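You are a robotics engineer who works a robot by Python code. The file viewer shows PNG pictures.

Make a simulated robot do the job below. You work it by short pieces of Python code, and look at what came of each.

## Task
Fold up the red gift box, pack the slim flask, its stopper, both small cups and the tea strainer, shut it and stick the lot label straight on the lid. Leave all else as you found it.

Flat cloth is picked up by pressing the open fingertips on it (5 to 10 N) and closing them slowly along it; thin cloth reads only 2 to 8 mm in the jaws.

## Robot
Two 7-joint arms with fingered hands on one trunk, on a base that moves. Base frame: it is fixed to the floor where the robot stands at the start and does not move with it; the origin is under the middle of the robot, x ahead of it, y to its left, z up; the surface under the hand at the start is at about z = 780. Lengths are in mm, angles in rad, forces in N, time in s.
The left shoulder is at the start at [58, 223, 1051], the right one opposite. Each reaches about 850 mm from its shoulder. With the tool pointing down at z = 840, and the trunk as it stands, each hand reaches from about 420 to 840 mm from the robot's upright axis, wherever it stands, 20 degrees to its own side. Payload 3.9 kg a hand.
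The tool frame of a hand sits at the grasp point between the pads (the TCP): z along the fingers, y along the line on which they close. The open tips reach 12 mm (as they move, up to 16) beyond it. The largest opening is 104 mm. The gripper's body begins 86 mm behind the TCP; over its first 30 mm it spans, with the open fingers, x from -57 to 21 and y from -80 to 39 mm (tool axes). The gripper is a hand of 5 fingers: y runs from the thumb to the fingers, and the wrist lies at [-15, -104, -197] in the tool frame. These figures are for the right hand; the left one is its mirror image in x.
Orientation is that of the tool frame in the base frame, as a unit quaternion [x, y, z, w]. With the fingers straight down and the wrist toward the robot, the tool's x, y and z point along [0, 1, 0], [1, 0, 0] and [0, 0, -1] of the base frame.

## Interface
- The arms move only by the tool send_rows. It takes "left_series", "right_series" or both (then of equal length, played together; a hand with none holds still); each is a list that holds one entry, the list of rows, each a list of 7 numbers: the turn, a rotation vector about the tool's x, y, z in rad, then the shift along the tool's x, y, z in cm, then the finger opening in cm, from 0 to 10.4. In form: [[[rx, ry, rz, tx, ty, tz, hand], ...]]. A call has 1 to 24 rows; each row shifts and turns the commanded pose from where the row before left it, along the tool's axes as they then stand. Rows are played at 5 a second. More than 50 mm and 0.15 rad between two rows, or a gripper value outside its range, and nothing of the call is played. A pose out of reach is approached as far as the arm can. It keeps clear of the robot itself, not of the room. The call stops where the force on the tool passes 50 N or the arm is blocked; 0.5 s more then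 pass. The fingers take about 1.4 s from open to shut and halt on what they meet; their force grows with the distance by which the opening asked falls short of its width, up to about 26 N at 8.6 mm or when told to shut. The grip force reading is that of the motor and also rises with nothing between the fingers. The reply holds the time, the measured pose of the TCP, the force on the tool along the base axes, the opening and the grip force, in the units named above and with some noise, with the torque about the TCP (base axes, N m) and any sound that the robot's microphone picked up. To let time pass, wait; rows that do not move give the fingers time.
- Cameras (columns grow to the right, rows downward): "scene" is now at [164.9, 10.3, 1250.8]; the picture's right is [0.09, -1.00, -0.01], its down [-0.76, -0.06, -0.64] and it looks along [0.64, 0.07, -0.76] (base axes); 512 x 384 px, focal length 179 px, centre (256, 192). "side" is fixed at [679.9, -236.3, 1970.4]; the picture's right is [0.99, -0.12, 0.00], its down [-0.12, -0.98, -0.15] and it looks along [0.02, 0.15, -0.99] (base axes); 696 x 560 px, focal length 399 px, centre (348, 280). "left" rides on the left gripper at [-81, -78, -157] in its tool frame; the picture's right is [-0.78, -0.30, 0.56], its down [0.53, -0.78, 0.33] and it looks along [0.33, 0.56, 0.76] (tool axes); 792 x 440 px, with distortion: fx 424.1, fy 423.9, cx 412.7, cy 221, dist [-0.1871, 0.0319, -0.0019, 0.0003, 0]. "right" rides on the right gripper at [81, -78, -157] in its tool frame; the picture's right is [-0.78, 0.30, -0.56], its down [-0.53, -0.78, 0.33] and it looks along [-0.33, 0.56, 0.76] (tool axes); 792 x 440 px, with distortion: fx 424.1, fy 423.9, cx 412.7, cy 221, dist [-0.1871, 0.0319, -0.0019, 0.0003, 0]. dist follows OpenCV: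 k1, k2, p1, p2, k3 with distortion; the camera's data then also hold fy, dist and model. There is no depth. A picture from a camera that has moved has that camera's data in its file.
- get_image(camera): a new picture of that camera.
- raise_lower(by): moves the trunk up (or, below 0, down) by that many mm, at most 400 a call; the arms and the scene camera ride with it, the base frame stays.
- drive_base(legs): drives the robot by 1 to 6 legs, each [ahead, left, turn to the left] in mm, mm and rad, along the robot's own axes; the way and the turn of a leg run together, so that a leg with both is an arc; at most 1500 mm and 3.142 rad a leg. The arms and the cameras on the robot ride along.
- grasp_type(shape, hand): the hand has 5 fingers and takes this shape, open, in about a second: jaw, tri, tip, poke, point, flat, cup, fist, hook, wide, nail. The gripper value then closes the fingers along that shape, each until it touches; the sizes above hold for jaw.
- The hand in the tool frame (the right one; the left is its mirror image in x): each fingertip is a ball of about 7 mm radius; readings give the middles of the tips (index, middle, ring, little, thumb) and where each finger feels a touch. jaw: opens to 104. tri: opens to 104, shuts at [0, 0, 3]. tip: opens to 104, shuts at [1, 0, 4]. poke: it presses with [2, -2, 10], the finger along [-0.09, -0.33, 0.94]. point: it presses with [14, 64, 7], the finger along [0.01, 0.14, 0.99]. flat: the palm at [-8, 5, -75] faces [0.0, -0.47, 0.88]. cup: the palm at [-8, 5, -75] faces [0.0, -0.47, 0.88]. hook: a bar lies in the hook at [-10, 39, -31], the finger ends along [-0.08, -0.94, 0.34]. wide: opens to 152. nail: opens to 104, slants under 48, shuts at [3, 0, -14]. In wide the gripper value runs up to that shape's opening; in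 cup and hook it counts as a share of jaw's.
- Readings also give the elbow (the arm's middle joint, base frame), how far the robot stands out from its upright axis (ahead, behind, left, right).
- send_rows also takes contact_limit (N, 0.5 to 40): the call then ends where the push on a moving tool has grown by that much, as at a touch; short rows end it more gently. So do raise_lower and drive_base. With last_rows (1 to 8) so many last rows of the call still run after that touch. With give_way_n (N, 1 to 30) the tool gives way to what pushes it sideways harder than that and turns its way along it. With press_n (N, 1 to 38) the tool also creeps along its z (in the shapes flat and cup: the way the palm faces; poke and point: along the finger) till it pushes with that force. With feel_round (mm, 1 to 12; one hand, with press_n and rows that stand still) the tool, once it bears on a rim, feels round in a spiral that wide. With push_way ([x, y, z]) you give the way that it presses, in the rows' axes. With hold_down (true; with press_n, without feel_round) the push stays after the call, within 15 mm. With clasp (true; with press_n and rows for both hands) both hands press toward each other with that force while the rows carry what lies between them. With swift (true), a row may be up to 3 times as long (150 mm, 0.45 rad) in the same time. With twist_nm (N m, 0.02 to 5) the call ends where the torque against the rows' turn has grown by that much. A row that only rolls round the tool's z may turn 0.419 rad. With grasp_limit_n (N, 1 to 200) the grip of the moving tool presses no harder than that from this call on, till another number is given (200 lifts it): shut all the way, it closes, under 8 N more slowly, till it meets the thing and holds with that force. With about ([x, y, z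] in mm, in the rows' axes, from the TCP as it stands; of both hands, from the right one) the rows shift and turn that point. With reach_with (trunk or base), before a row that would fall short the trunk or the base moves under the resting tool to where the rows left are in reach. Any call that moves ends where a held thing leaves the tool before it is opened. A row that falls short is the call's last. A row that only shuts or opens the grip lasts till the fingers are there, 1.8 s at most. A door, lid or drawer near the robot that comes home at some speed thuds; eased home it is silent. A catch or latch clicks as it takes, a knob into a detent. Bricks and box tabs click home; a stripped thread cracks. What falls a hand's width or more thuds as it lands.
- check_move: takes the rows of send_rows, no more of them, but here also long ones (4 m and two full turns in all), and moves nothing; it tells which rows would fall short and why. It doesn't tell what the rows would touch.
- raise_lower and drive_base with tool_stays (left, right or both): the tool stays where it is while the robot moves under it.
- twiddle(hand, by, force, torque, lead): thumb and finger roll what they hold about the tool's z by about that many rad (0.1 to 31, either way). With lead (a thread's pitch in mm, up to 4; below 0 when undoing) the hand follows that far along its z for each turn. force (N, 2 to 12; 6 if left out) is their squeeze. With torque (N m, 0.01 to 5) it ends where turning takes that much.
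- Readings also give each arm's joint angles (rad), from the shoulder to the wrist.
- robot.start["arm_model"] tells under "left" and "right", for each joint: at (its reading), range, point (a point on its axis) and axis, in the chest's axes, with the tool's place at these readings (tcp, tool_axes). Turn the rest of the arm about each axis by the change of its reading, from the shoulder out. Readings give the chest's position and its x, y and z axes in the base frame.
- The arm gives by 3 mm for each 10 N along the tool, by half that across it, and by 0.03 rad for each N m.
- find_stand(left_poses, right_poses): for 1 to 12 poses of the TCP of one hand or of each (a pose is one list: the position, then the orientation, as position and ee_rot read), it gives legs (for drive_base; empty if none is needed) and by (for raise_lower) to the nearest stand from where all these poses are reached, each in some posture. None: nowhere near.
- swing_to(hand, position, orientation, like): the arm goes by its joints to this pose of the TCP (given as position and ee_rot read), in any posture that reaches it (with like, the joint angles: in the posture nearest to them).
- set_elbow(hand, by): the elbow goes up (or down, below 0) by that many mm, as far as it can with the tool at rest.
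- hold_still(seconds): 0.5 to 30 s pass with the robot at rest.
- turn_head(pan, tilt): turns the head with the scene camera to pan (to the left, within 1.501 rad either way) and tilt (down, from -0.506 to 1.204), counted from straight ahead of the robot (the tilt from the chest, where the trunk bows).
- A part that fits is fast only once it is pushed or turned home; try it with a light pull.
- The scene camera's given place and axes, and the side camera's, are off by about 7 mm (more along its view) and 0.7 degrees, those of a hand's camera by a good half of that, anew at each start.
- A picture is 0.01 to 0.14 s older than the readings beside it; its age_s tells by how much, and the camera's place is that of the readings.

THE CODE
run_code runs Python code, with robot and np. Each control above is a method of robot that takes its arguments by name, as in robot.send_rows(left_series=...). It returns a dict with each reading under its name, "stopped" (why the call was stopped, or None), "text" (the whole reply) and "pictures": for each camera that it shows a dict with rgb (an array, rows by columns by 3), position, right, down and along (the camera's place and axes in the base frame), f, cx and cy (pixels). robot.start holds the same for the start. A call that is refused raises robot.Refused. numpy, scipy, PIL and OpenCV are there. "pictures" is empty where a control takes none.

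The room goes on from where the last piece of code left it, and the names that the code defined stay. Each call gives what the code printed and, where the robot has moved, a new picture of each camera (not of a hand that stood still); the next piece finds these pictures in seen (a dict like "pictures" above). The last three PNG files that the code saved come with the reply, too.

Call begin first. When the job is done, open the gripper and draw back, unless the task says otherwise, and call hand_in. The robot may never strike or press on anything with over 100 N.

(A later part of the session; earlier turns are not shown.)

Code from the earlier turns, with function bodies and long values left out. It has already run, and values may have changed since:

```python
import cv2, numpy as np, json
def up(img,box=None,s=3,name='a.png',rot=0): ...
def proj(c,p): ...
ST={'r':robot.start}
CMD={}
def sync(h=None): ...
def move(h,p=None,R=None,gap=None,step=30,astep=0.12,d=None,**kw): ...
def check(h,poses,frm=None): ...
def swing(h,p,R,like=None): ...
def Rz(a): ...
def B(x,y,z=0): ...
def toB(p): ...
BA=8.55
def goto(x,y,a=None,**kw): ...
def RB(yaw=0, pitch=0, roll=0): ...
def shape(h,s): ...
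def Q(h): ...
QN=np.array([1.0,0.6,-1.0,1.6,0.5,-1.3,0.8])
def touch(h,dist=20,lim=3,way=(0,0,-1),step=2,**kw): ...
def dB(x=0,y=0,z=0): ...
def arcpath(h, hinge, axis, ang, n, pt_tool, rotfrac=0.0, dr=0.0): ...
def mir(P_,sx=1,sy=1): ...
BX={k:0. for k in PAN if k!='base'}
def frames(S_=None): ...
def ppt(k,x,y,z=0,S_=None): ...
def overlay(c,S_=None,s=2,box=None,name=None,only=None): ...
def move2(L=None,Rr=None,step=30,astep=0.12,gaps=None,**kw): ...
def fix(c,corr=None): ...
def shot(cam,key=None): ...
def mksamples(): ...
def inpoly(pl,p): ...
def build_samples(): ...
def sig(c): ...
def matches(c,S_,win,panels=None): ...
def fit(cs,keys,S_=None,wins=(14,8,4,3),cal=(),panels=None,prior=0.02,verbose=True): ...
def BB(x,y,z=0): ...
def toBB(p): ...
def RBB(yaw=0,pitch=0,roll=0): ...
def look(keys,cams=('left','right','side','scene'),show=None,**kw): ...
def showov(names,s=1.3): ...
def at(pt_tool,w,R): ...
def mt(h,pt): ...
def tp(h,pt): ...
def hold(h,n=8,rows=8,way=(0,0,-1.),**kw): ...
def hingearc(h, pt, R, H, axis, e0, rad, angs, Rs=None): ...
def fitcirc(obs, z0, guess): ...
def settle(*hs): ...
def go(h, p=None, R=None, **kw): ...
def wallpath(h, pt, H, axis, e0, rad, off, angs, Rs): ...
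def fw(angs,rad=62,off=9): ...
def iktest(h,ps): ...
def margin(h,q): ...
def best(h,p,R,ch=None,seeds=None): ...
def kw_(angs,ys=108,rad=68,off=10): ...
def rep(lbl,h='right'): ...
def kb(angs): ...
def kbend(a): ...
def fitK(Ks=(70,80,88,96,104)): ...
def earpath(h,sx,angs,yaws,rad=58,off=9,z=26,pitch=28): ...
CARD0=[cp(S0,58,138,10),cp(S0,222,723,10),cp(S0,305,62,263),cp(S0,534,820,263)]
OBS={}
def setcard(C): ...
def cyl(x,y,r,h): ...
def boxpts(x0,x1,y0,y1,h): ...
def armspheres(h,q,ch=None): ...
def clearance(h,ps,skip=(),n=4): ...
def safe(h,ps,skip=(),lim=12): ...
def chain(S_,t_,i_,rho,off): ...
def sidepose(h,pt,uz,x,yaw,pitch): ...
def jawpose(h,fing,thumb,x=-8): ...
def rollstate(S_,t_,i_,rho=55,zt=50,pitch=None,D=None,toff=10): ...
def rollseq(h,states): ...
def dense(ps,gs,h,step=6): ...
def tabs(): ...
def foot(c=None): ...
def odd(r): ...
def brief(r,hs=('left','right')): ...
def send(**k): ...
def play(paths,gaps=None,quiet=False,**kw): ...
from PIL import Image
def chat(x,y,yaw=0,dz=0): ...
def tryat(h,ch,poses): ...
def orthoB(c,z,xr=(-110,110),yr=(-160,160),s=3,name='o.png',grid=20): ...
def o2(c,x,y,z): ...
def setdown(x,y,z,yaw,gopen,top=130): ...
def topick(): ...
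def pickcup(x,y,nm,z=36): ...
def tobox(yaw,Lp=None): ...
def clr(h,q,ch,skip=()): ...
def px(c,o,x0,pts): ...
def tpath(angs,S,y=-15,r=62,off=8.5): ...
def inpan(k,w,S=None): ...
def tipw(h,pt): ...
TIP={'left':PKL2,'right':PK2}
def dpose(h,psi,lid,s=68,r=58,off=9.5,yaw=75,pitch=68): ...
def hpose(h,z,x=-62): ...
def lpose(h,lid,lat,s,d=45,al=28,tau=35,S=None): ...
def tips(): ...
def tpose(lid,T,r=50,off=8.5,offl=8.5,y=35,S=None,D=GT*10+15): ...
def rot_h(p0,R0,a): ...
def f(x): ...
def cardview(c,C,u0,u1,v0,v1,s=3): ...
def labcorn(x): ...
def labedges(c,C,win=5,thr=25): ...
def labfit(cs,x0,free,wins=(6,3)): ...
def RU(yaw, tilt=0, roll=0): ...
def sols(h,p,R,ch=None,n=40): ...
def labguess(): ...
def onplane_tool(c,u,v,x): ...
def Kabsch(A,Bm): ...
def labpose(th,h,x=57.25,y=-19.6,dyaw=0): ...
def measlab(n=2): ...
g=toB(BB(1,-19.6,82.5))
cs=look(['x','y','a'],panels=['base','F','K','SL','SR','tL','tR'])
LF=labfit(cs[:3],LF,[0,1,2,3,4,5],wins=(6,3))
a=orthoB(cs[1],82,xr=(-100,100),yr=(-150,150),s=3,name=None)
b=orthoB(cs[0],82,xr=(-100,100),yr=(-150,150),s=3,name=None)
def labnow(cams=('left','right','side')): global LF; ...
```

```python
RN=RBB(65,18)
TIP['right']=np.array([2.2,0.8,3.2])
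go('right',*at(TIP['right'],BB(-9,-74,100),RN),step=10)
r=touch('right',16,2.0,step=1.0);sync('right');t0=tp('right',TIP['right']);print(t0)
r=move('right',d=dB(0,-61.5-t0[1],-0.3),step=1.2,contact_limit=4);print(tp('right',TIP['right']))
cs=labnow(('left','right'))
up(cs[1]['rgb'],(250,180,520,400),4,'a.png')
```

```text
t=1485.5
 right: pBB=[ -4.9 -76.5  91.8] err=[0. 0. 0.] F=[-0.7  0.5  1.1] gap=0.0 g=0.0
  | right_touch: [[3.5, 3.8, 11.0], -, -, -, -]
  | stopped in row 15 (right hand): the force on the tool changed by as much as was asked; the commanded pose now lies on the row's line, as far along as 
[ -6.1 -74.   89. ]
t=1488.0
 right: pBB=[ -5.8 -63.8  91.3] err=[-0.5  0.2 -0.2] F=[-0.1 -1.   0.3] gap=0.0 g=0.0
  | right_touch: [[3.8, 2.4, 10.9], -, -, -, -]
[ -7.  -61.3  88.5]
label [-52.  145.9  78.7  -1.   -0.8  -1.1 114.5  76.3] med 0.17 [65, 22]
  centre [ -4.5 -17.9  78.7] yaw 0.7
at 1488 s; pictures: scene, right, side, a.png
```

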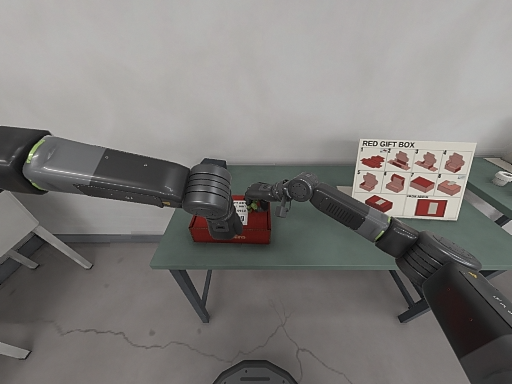

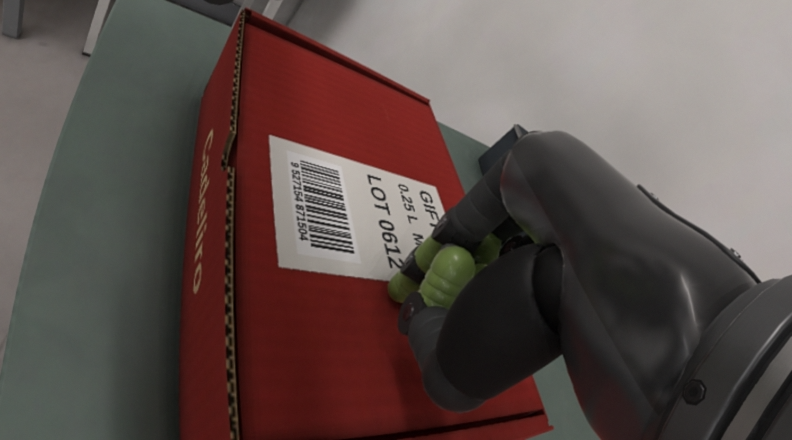

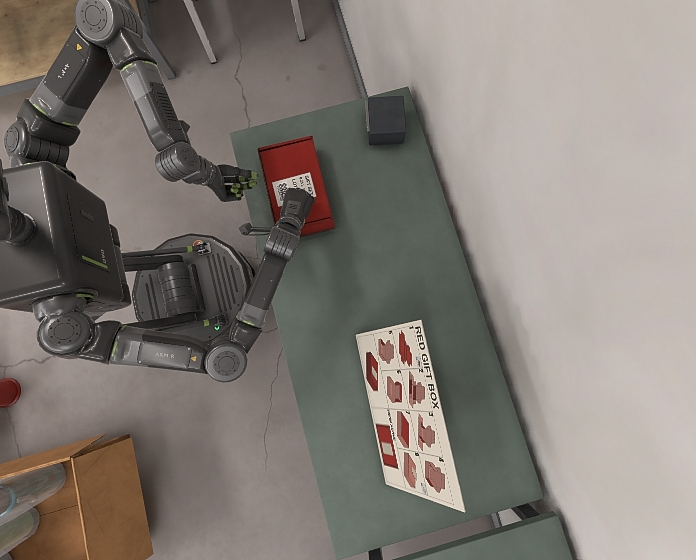

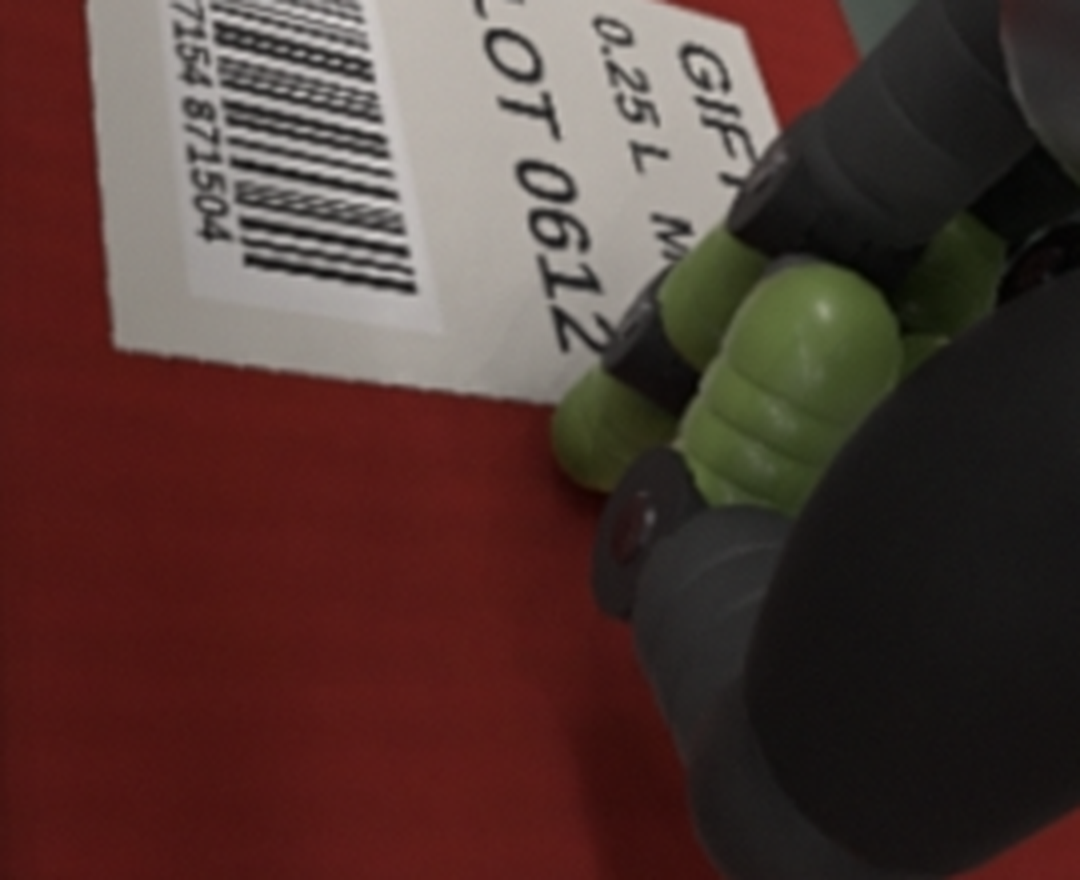

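```python
sync('right');move('right',d=dB(0,-5,3),step=2,quiet=True);move('right',d=(0,0,25),step=8,quiet=True)
P=(BB(-70,130,200),RU(BX['a']-25,35));safe('left',[P]);move('left',*P,step=15,quiet=True)
go('right',*at(TIP['right'],BB(20,-90,170),RBB(65,0)),step=12);settle()
def labnow(cams=('left','right','side')):
    global LF
    cs=[shot(k) for k in cams];LF[2]=81.7;LF[4]=-1;LF[5]=0;LF=labfit(cs,LF,[0,1,3],wins=(10,6,3));C=np.array([toBB(q) for q in labcorn(LF)])
    print('  centre',C.mean(0).round(1),'yaw',round(LF[3]-BX['a'],1));return cs,C
look(['x','y','a'],panels=['base','F','K','SL','SR','tL','tR'])
cs,C=labnow();orthoB(cs[1],82,xr=(-100,100),yr=(-150,150),s=3,name='o.png');
```

```text
left every row is in reach {}
fit {'x': -46.5, 'y': 163.3, 'a': -1.5} med 0.46 {'K': 126, 'SL': 95, 'tL': 71, 'SR': 91, 'tR': 43, 'base': 86, 'F': 94} {}
label [-54.6 148.7  81.7  -0.3  -1.    0.  114.5  76.3] med 0.3 [39, 88, 39]
  centre [ -7.7 -14.8  81.7] yaw 1.3
at 1496 s; pictures: scene, right, left, side, o.png
```

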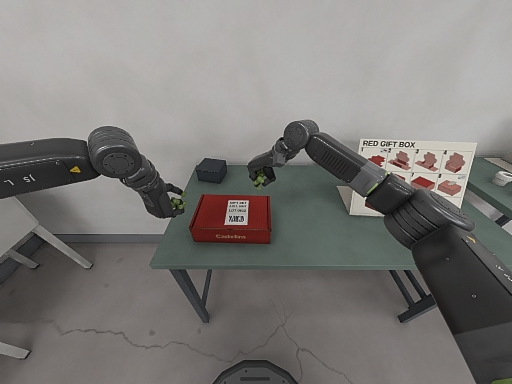

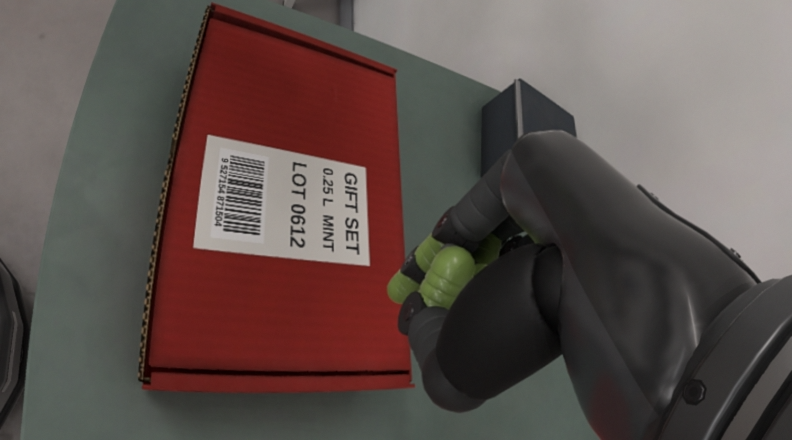

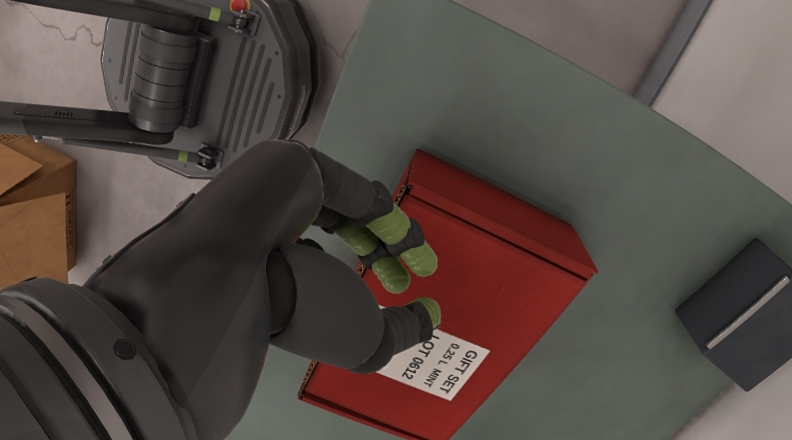

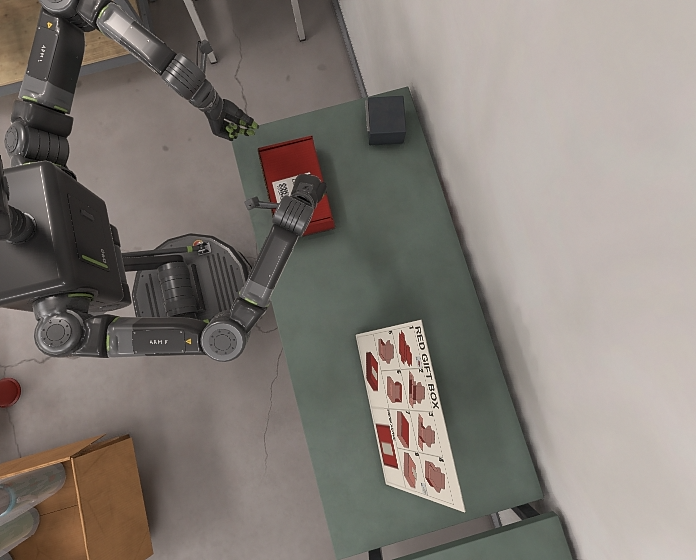

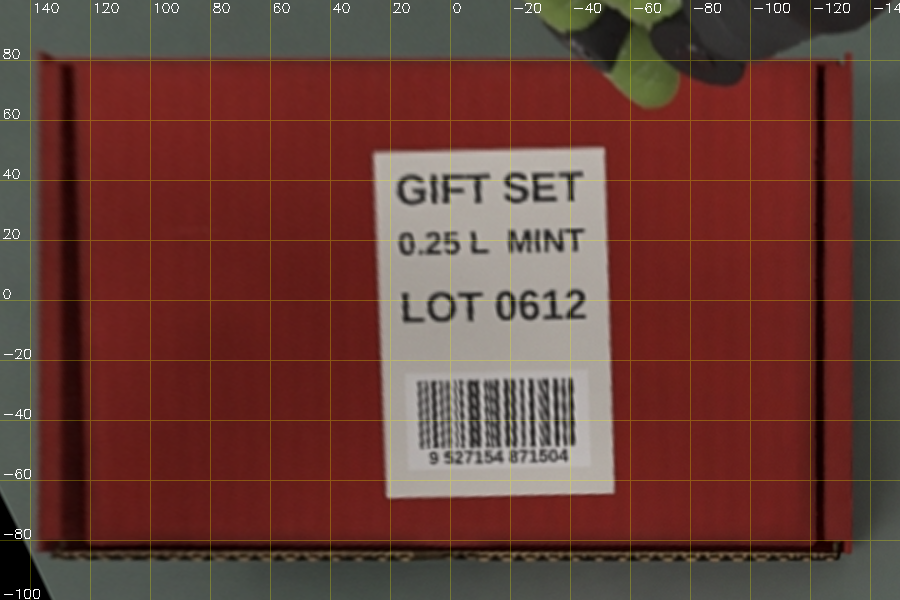

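```python
def nudge(start,end):
    go('right',*at(TIP['right'],BB(*start,97),RN),step=10)
    settle('right');e=np.array(start)-tp('right',ST['r']['right_fingertips'][0])[:2]
    move('right',d=Rz(BX['a'])@dB(*e,0),quiet=True)
    r=touch('right',14,2.0,step=1.0,quiet=True);sync('right');t0=tp('right',TIP['right']);print('down',t0)
    d=np.array(end)-t0[:2];u=np.array(end)-np.array(start);u=u/np.linalg.norm(u);d=u*(d@u)
    move('right',d=Rz(BX['a'])@dB(*d,-0.2+0.017*d[0]),step=1.0,contact_limit=4);print('end',tp('right',TIP['right']))
    sync('right');move('right',d=Rz(BX['a'])@dB(*(-u*3),3),step=2,quiet=True);move('right',d=(0,0,20),step=8,quiet=True)
def view():
    go('right',*at(TIP['right'],BB(20,-90,170),RBB(65,0)),step=12);settle()
    look(['x','y','a'],panels=['base','F','K','SL','SR','tL','tR'])
    cs,C=labnow();orthoB(cs[1],82,xr=(-100,100),yr=(-150,150),s=3,name='o.png');return C
nudge((-75,-13.5),(-65.3,-13.5));C=view()
```

```text
t=1504.3
 right: pBB=[-73.6 -14.9  88.4] err=[0. 0. 0.] F=[-0.4 -0.   1. ] gap=0.0 g=0.0
  | right_touch: [[4.9, 2.7, 11.3], -, -, -, -]
  | stopped in row 12 (right hand): the force on the tool changed by as much as was asked; the commanded pose now lies on the row's line, as far along as 
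down [-74.8 -12.4  85.6]
t=1506.7
 right: pBB=[-64.  -14.8  90.2] err=[0.1 0.1 1.8] F=[-0.5  0.3  0.4] gap=0.0 g=0.0
  | right_touch: [[3.6, 2.3, 11.1], -, -, -, -]
end [-65.2 -12.3  87.4]
fit {'x': -46.0, 'y': 162.8, 'a': -1.8} med 0.46 {'F': 97, 'K': 127, 'SL': 101, 'tL': 68, 'SR': 86, 'tR': 43, 'base': 93} {}
label [-52.8 148.3  81.7  -0.3  -1.    0.  114.5  76.3] med 0.28 [29, 88, 39]
  centre [ -6.3 -14.7  81.7] yaw 1.5
at 1513 s; pictures: scene, side, o.png
```

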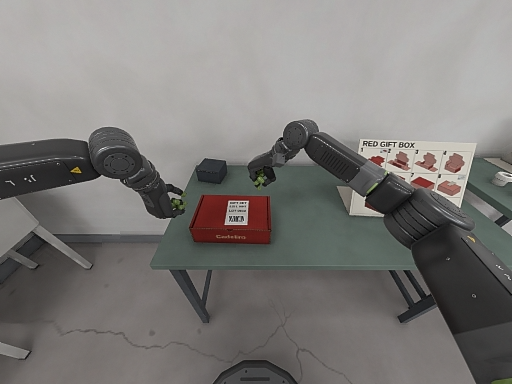

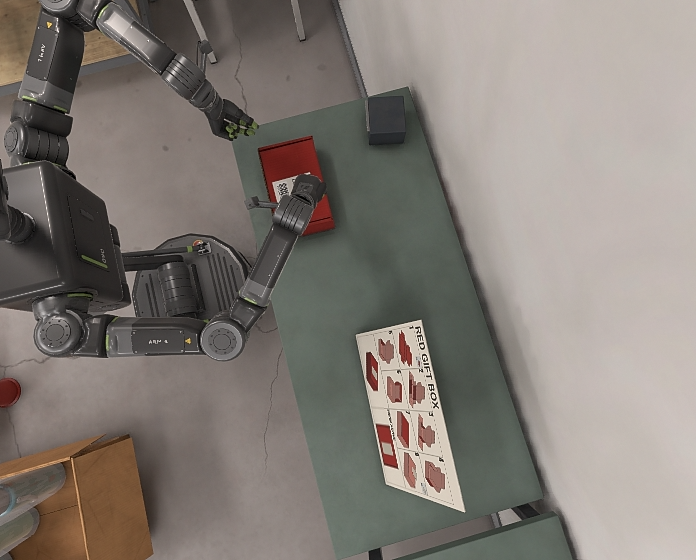

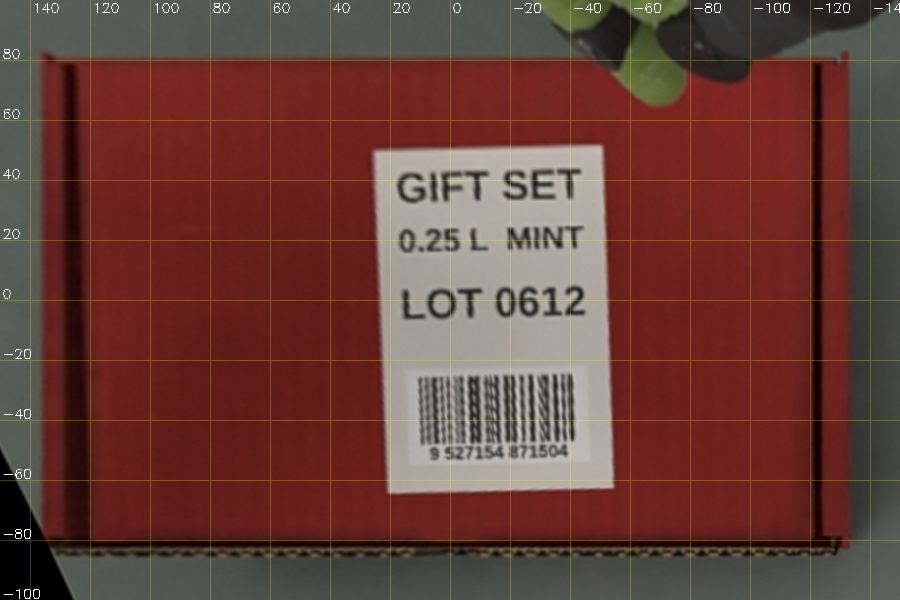

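```python
nudge((-71,-15),(-59.3,-15));C=view()
```

```text
t=1521.4
 right: pBB=[-69.7 -17.3  88.3] err=[0. 0. 0.] F=[0.  1.5 1.3] gap=0.0 g=0.1
  | right_touch: [[2.5, 3.2, 10.4], -, -, -, -]
  | stopped in row 14 (right hand): the force on the tool changed by as much as was asked; the commanded pose now lies on the row's line, as far along as 
down [-70.9 -14.7  85.5]
t=1524.1
 right: pBB=[-58.  -16.9  89.4] err=[0.1 0.3 1.1] F=[0.  0.9 0.7] gap=0.0 g=0.1
  | right_touch: [[4.2, 2.7, 10.1], -, -, -, -]
end [-59.2 -14.4  86.6]
fit {'x': -46.0, 'y': 162.6, 'a': -1.8} med 0.43 {'F': 93, 'K': 130, 'SL': 86, 'tL': 69, 'SR': 91, 'tR': 42, 'base': 88} {}
label [-53.  148.5  81.7  -0.3  -1.    0.  114.5  76.3] med 0.25 [27, 88, 38]
  centre [ -6.6 -14.3  81.7] yaw 1.5
at 1530 s; pictures: scene, side, o.png
```

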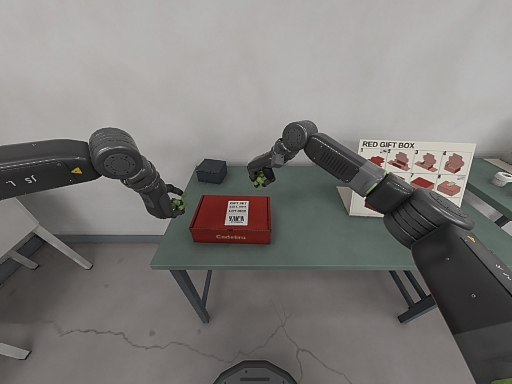

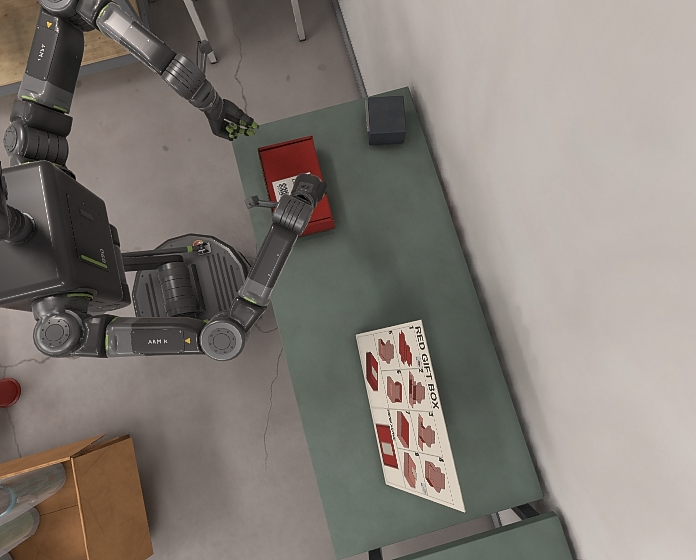

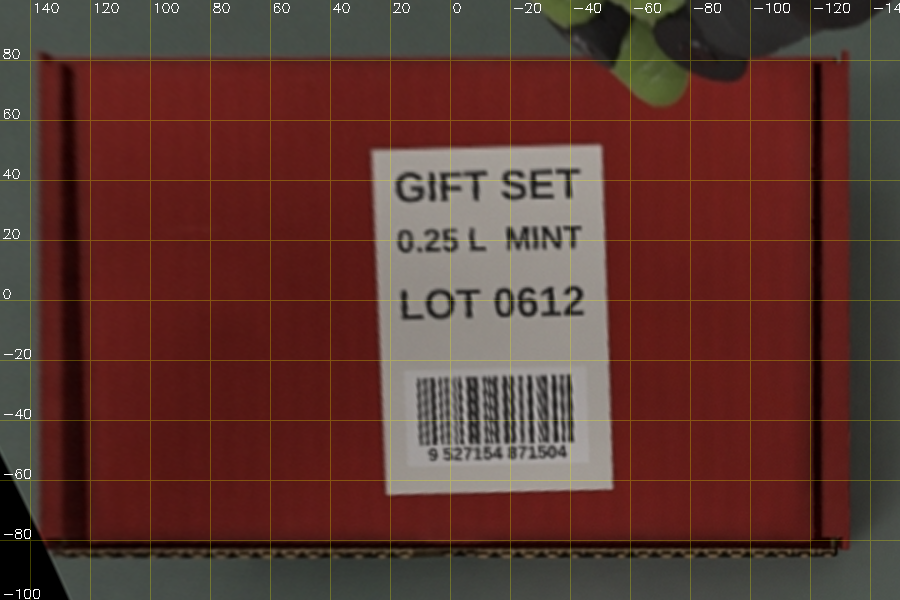

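```python
RN=RBB(12,18)
safe('right',[at(TIP['right'],BB(-60,-40,130),RN),at(TIP['right'],BB(-75,-13,87),RN)])
move('right',*at(TIP['right'],BB(-60,-40,130),RN),quiet=True)
nudge((-74.5,-13),(-64.5,-13))
move('right',*at(TIP['right'],BB(-40,-50,150),RBB(35,10)),quiet=True)
C=view()
```

```text
right every row is in reach {}
t=1539.0
 right: pBB=[-71.4 -13.8  89.1] err=[0. 0. 0.] F=[ 0.5 -0.9  0.2] gap=0.0 g=0.1
  | right_touch: [[5.1, 1.9, 11.0], -, -, -, -]
  | stopped in row 13 (right hand): the force on the tool changed by as much as was asked; the commanded pose now lies on the row's line, as far along as 
down [-70.2 -11.2  86.3]
t=1540.7
 right: pBB=[-67.5 -14.9  88.7] err=[-1.8 -1.1 -0.3] F=[-1.7  0.3  0.2] gap=0.0 g=0.0
  | right_touch: [[2.4, -0.1, 9.5], -, -, -, -]
end [-66.3 -12.4  85.9]
fit {'x': -44.3, 'y': 162.0, 'a': -1.6} med 0.49 {'F': 95, 'K': 133, 'SL': 84, 'tL': 71, 'SR': 95, 'tR': 43, 'base': 88} {}
label [-51.3 149.3  81.7  -0.1  -1.    0.  114.5  76.3] med 0.21 [15, 88, 40]
  centre [ -6.7 -12.9  81.7] yaw 1.5
at 1547 s; pictures: scene, side, o.png
```

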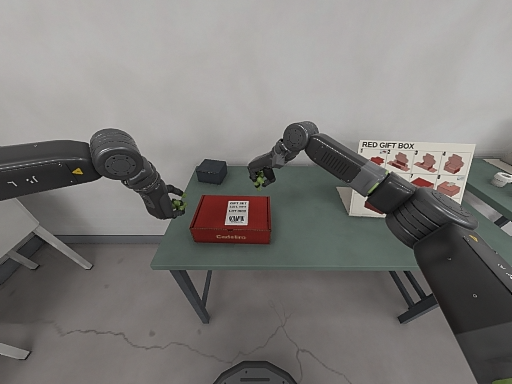

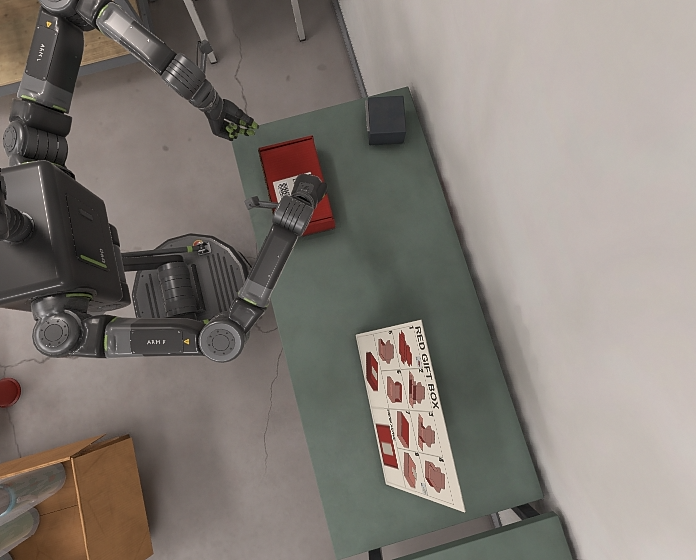

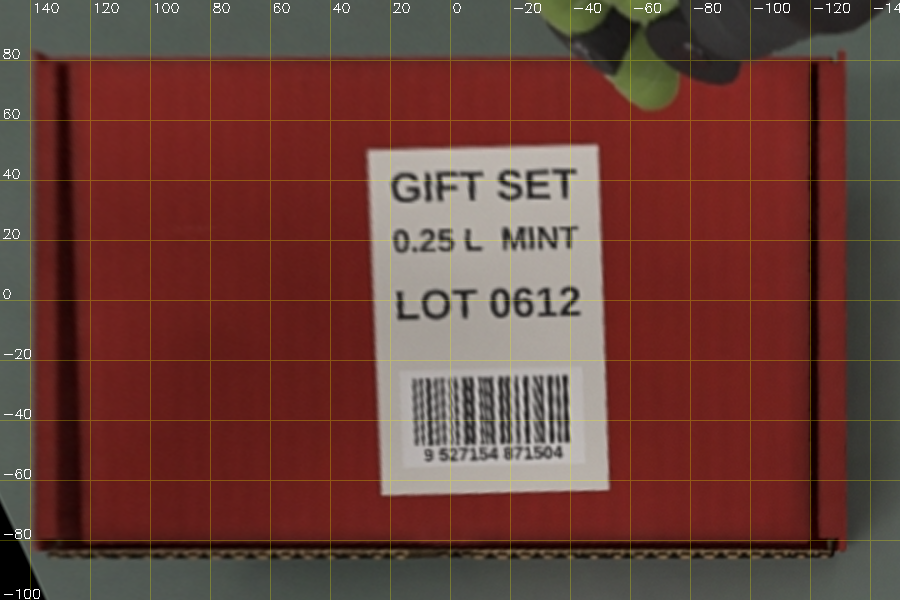

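```python
RN=RBB(55,10);CP=np.array([3.7,2.3,11.0])
Rlab=Rz(LF[3]-BX['a']);cen=C.mean(0)
def labpt(a,b,z): q=cen+Rlab@np.array([a,b,0]);return BB(q[0],q[1],z+0.017*q[0])
go('right',*at(CP,labpt(0,0,100),RN),step=12)
for a,b in [(0,0),(24,0),(48,0),(48,29),(0,29),(-48,29),(-48,0),(-24,0),(-48,-29),(0,-29),(48,-29)]:
    move('right',*at(CP,labpt(a,b,92),RN),step=12,quiet=True);move('right',*at(CP,labpt(a,b,84.5),RN),step=4,quiet=True)
    r=play({'right':[CMD['right']]*9},press_n=7,push_way=list(CMD['right'][1].T@np.array([0,0,-1.])),quiet=True)
    print((a,b),tp('right',CP),(Rz(BA).T@r['right_contact_force']).round(1),[l for l in odd(r) if 'heard' in l])
    sync('right');move('right',d=(0,0,11),step=4,quiet=True)
C=view()
```

```text
(0, 0) [ -5.6 -12.7  81.4] [ 0.  -1.2  7.8] []
(24, 0) [ 19.  -12.1  81.6] [-1.7 -1.1  8.8] []
(48, 0) [40.8 -9.9 83.6] [-1.4 -1.8  7.9] []
(48, 29) [40.6 16.4 82.8] [ 1.2 -0.8  7. ] []
(0, 29) [-8.7 14.2 80.8] [ 0.  -1.1  6. ] []
(-48, 29) [-56.2  16.2  80.4] [-1.7  0.1  7.1] []
(-48, 0) [-54.3 -14.   79.4] [-2.1  0.4  7.2] []
(-24, 0) [-31.  -13.4  81.7] [-0.8 -0.4  7.6] []
(-48, -29) [-52.3 -43.6  80. ] [-0.9 -1.   6.8] []
(0, -29) [ -7.3 -43.1  81.8] [-1.4 -1.8  7.2] []
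(48, -29) [ 42.9 -38.9  82.5] [-1.2 -0.7  6.7] []
fit {'x': -44.2, 'y': 163.0, 'a': -1.7} med 0.47 {'F': 96, 'K': 128, 'SL': 105, 'tL': 70, 'SR': 83, 'tR': 42, 'base': 81} {}
label [-51.4 147.7  81.7  -0.2  -1.    0.  114.5  76.3] med 0.25 [30, 88, 40]
  centre [ -6.8 -15.6  81.7] yaw 1.4
at 1608 s; pictures: scene, side, o.png
```

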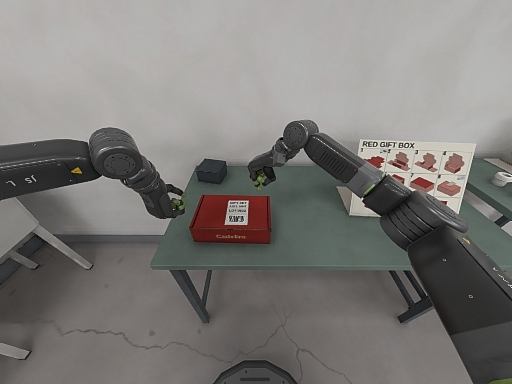

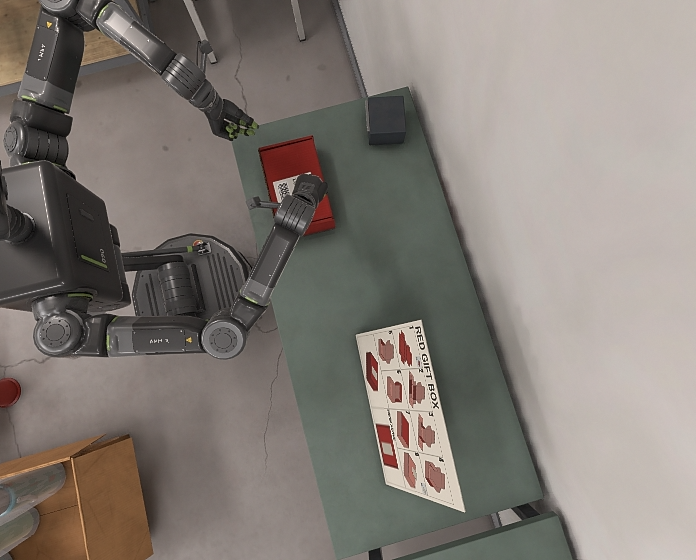

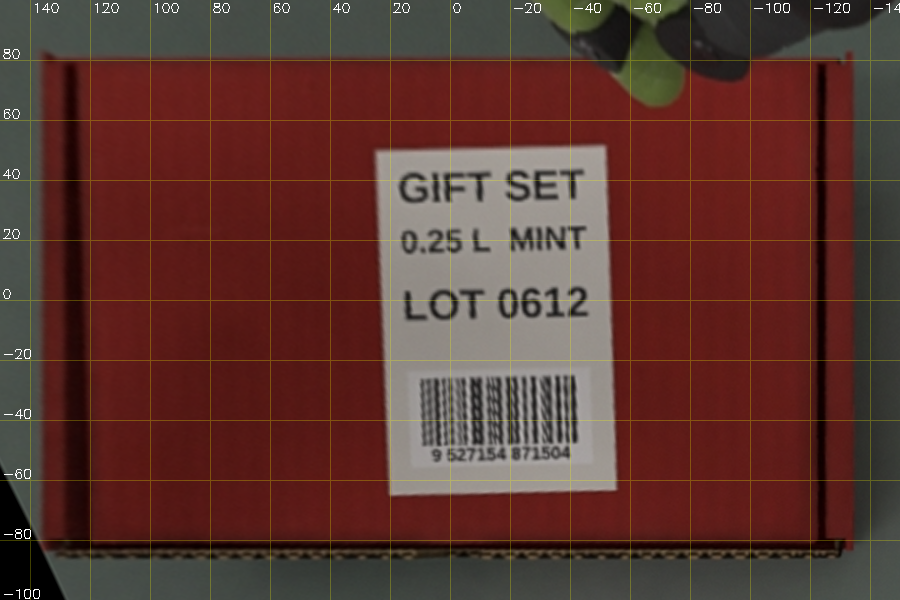

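```python
OBS['box']=np.array([toB(BB(x,y,z)) for x in np.linspace(-84,83,7) for y in np.linspace(-134,134,10) for z in (40,84)])
ps=[(BB(-60,-200,220),RBB(50,10)),(B(-230,-200,230),RB(30,10))];safe('right',ps,lim=25)
for p_ in ps: move('right',*p_,quiet=True)
P=(B(-100,430,310),RU(-15,30));safe('left',[P]);move('left',*P,quiet=True)
print(QN,Q('left').round(1))
shape('left','poke')
r=swing('left',B(-110,430,310),RB(-30,25),like=[1.2,0.8,-0.9,1.8,1.2,-1.0,0.1]);print(Q('left').round(1))
```

```text
right every row is in reach {}
left every row is in reach {}
[ 1.   0.6 -1.   1.6  0.5 -1.3  0.8] [ 2.3  1.1 -1.9  1.8 -1.4  1.4  0.3]
t=1621.2
 left: pBB=[-72.7 265.4 311. ] err=[0.8 0.4 1. ] F=[-0.2 -0.3 -0.2] gap=0.0 g=0.1
[ 1.4  1.4 -0.9  1.8  1.8 -0.9 -0.1]
at 1621 s; pictures: scene, right, left, side
```

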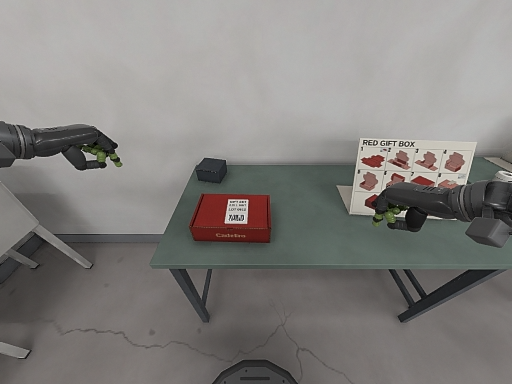

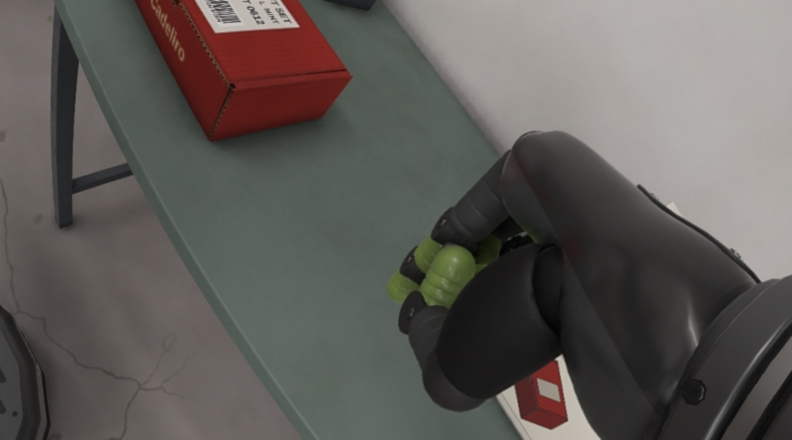

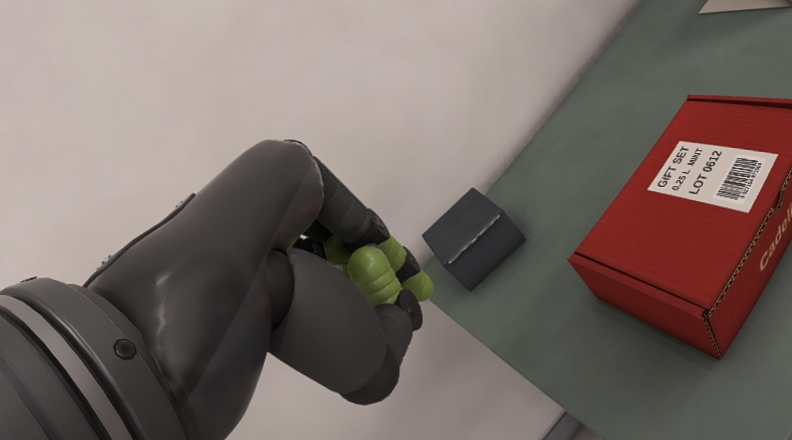

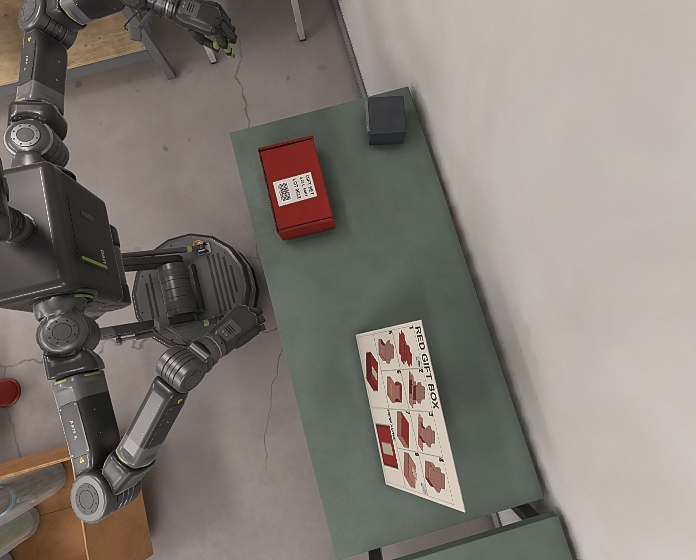

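```python
t=B(-545,-270);goto(t[0],t[1])
settle('left');TIP['left']=np.array(ST['r']['left_fingertips'][0])
RC=RB(-74,60)
ps=[at(TIP['left'],B(60,-190,190),RB(-60,40)),at(TIP['left'],B(95,-270,118),RC),at(TIP['left'],B(93,-319,118),RC),at(TIP['left'],B(50,-321,118),RC)]
print(check('left',ps).split('\n')[0],clearance('left',ps[:3]));iktest('left',ps)
safe('left',ps[:2],lim=25)
move('left',*ps[0],quiet=True);go('left',*ps[1],step=12)
def cardov(name='a.png'):
    c=shot('side');im=cv2.resize(c['rgb'],None,fx=4,fy=4,interpolation=cv2.INTER_CUBIC)
    for C_,col in ((CARD0,(0,255,255)),):
        for q in C_: u,v=np.ravel(proj(c,B(*q)));cv2.drawMarker(im,(int(u*4+1.5),int(v*4+1.5)),col,cv2.MARKER_CROSS,18,1)
    Image.fromarray(im[290*4:530*4,320*4:500*4]).save(name)
cardov()
```

```text
t=1623.7
 left: pBB=[ 25.3 -84.9 309.7] err=[0. 0. 0.] F=[ 0.4  0.7 -0.3] gap=0.0 g=0.0
 right: pBB=[ -78.  -717.4  230.3] err=[0. 0. 0.] F=[0.5 0.4 0.6] gap=0.0 g=0.0
[148.9, -270.7, 0.151] [555.0, 404.0, 611.0, 616.0]
every row is in reach {'card': 1, 'box': 11}
left [ 1.2  0.8 -1.   1.5  1.9 -0.6 -0.8] 0.0 elbow [-281.  160.  217.] wrist [-31.  -0. 276.]
left [ 1.   0.3 -0.6  0.9  2.3 -1.  -1.6] 0.0 elbow [-247.   19.  139.] wrist [ 48. -48. 127.]
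left [ 1.   0.2 -0.6  0.9  2.3 -1.  -1.6] 0.0 elbow [-243.   -7.  137.] wrist [ 46. -97. 127.]
left [ 0.9  0.3 -0.7  1.2  2.3 -0.8 -1.5] 0.0 elbow [-273.   24.  109.] wrist [  3. -99. 127.]
left every row is in reach {'card': 50, 'box': 11}
Traceback (most recent call last):
  File "code177", line 6, in <module>
    safe('left',ps[:2],lim=25)
    ~~~~^^^^^^^^^^^^^^^^^^^^^^
  File "code69", line 34, in safe
    assert t.startswith('every') and all(v>=lim for v in cl.values()),'not safe'
           ^^^^^^^^^^^^^^^^^^^^^^^^^^^^^^^^^^^^^^^^^^^^^^^^^^^^^^^^^^
AssertionError: not safe
at 1624 s; pictures: scene, right, left, side
```

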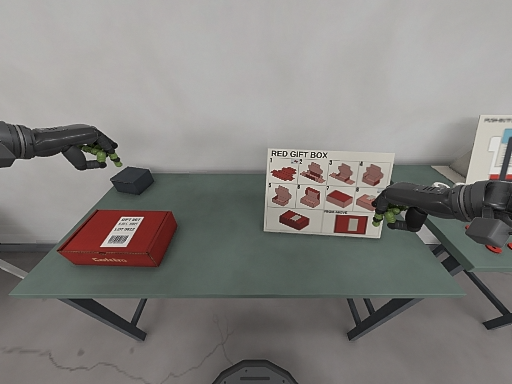

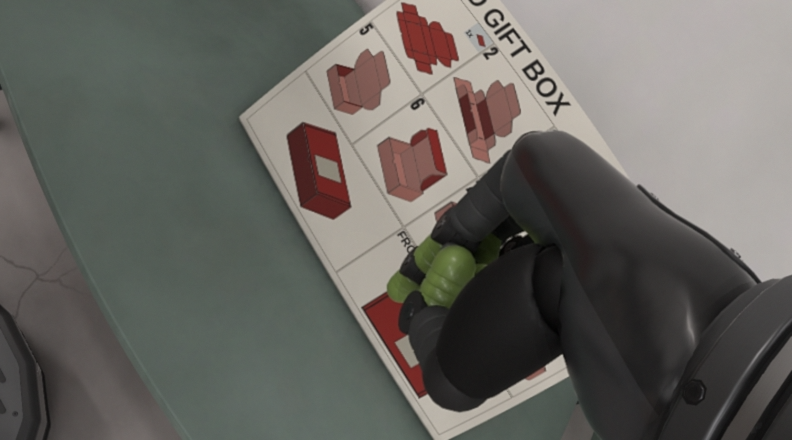

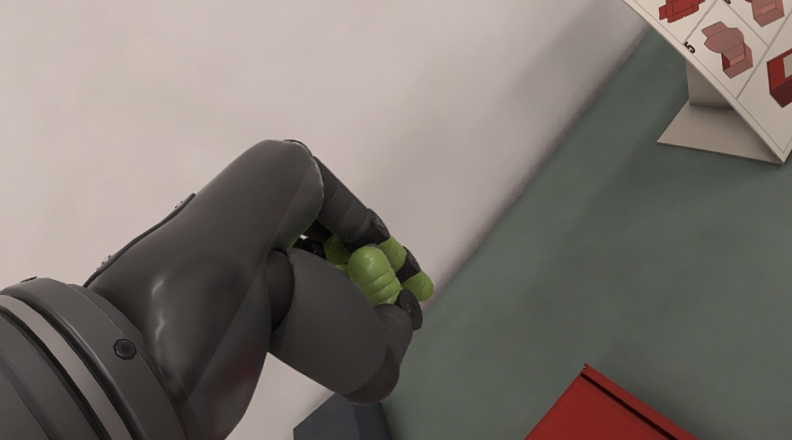

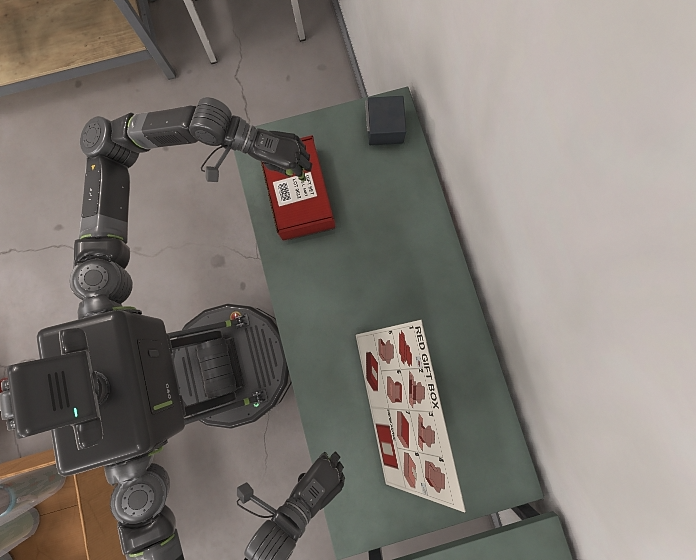

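```python
RC=RB(-72,60)
ps=[at(TIP['left'],B(70,-200,230),RB(-60,45)),at(TIP['left'],B(126,-272,162),RC),at(TIP['left'],B(124,-321,162),RC),at(TIP['left'],B(75,-319,162),RC)]
print(check('left',ps).split('\n')[0],clearance('left',ps[:3]),clearance('left',ps,skip=('card',)));iktest('left',ps)
safe('left',ps[:2],lim=25)
move('left',*ps[0],quiet=True);go('left',*ps[1],step=12)
def cardov(name='a.png'):
    c=shot('side');im=cv2.resize(c['rgb'],None,fx=4,fy=4,interpolation=cv2.INTER_CUBIC)
    for q in CARD0: u,v=np.ravel(proj(c,B(*q)));cv2.drawMarker(im,(int(u*4+1.5),int(v*4+1.5)),(0,255,255),cv2.MARKER_CROSS,18,1)
    Image.fromarray(im[290*4:530*4,320*4:500*4]).save(name)
r=move('left',*ps[2],step=4,contact_limit=2)
cardov()
```

```text
every row is in reach {'card': 1, 'box': 40} {'box': 30}
left [ 1.2  0.7 -0.9  1.5  2.  -0.6 -0.8] 0.0 elbow [-272.  152.  221.] wrist [-24.  -4. 298.]
left [ 1.1  0.2 -0.6  0.8  2.3 -1.  -1.6] 0.0 elbow [-225.   10.  169.] wrist [ 72. -51. 171.]
left [ 1.1  0.1 -0.6  0.8  2.3 -0.9 -1.6] 0.0 elbow [-221.  -16.  168.] wrist [  70. -100.  171.]
left [ 1.   0.3 -0.7  1.1  2.2 -0.8 -1.4] 0.0 elbow [-253.   25.  133.] wrist [ 21. -98. 171.]
left every row is in reach {'card': 50, 'box': 40}
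t=1633.9
 left: pBB=[ 184.  -474.1  162.8] err=[ 1.7  1.  -0.3] F=[-0.7  0.   0.1] gap=0.0 g=0.1
at 1634 s; pictures: scene, left, side, a.png
```

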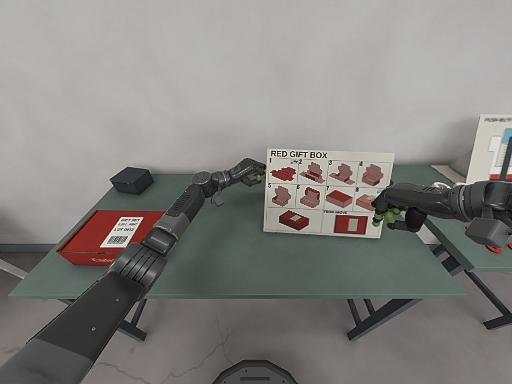

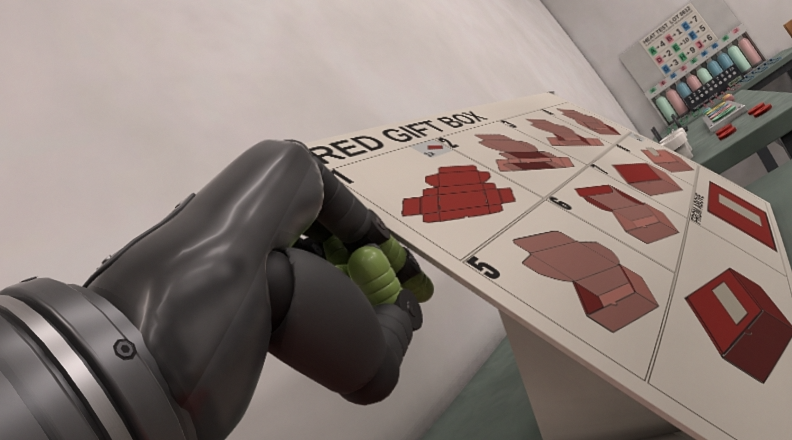

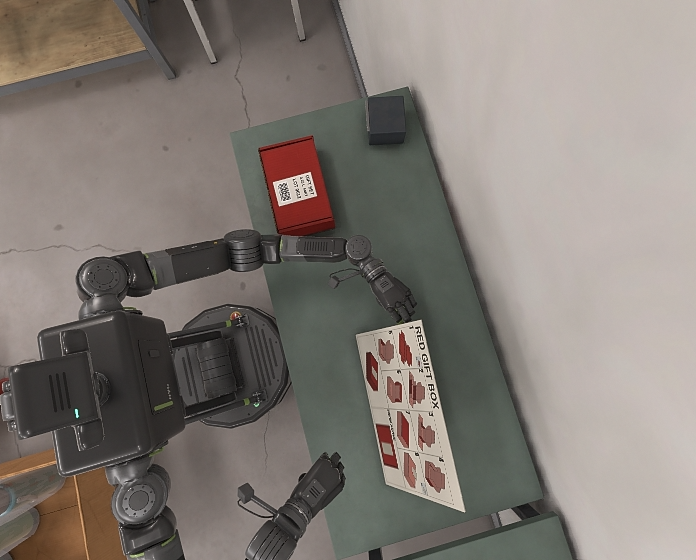

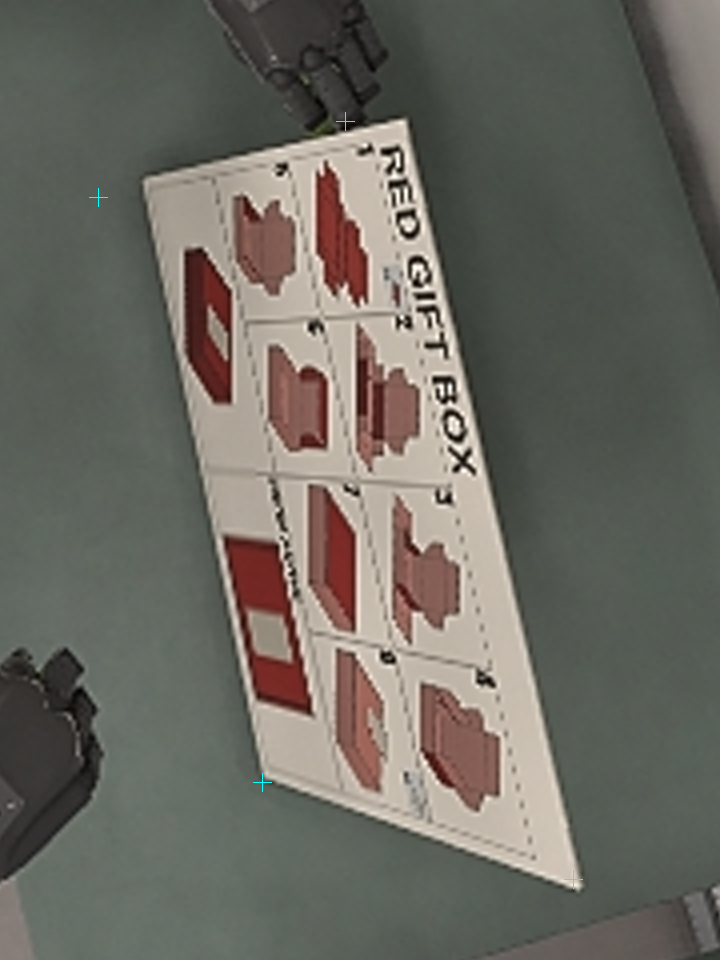

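```python
print(TIP)
print([toB(p[0]) for p in ps])
cardov()
```

```text
{'left': array([-1.5,  0.8,  3.6]), 'right': array([2.2, 0.8, 3.2])}
[array([  69.74, -196.56,  231.98]), array([ 126.34, -268.19,  163.11]), array([ 124.34, -317.19,  163.11]), array([  75.34, -315.19,  163.11])]
at 1634 s; pictures: a.png
```

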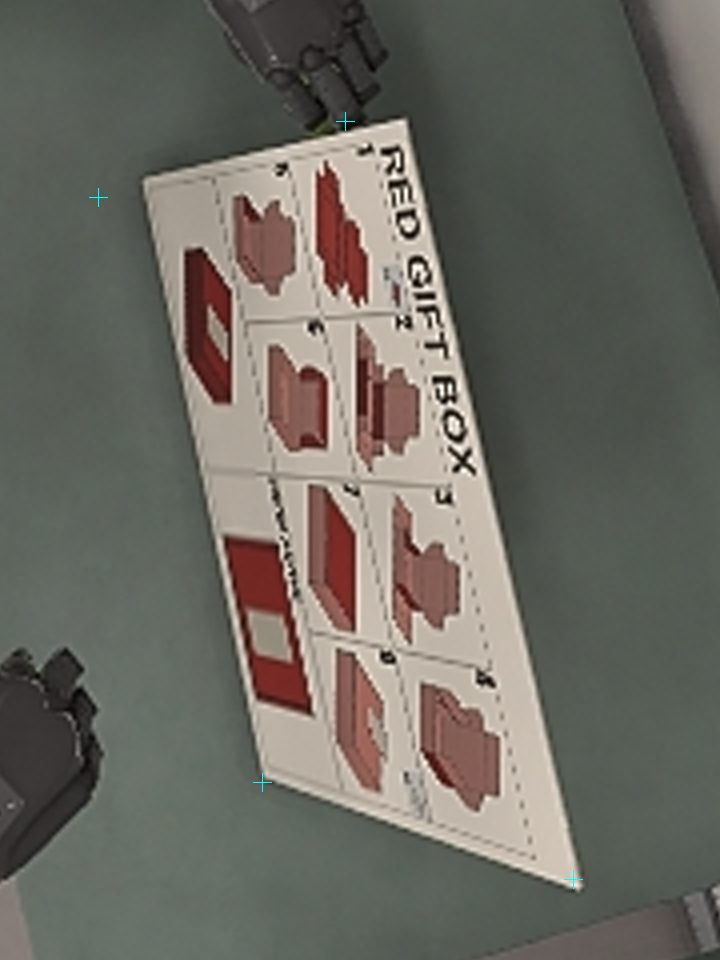

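```python
p,R=at(TIP['left'],B(102,-320,162),RC)
r=move('left',p,R,step=2,contact_limit=4)
cardov()
```

```text
t=1636.8
 left: pBB=[ 162.  -474.7  164.8] err=[ 1.7 -0.   1.7] F=[0.5 0.3 0. ] gap=0.0 g=0.1
at 1637 s; pictures: scene, left, side, a.png
```

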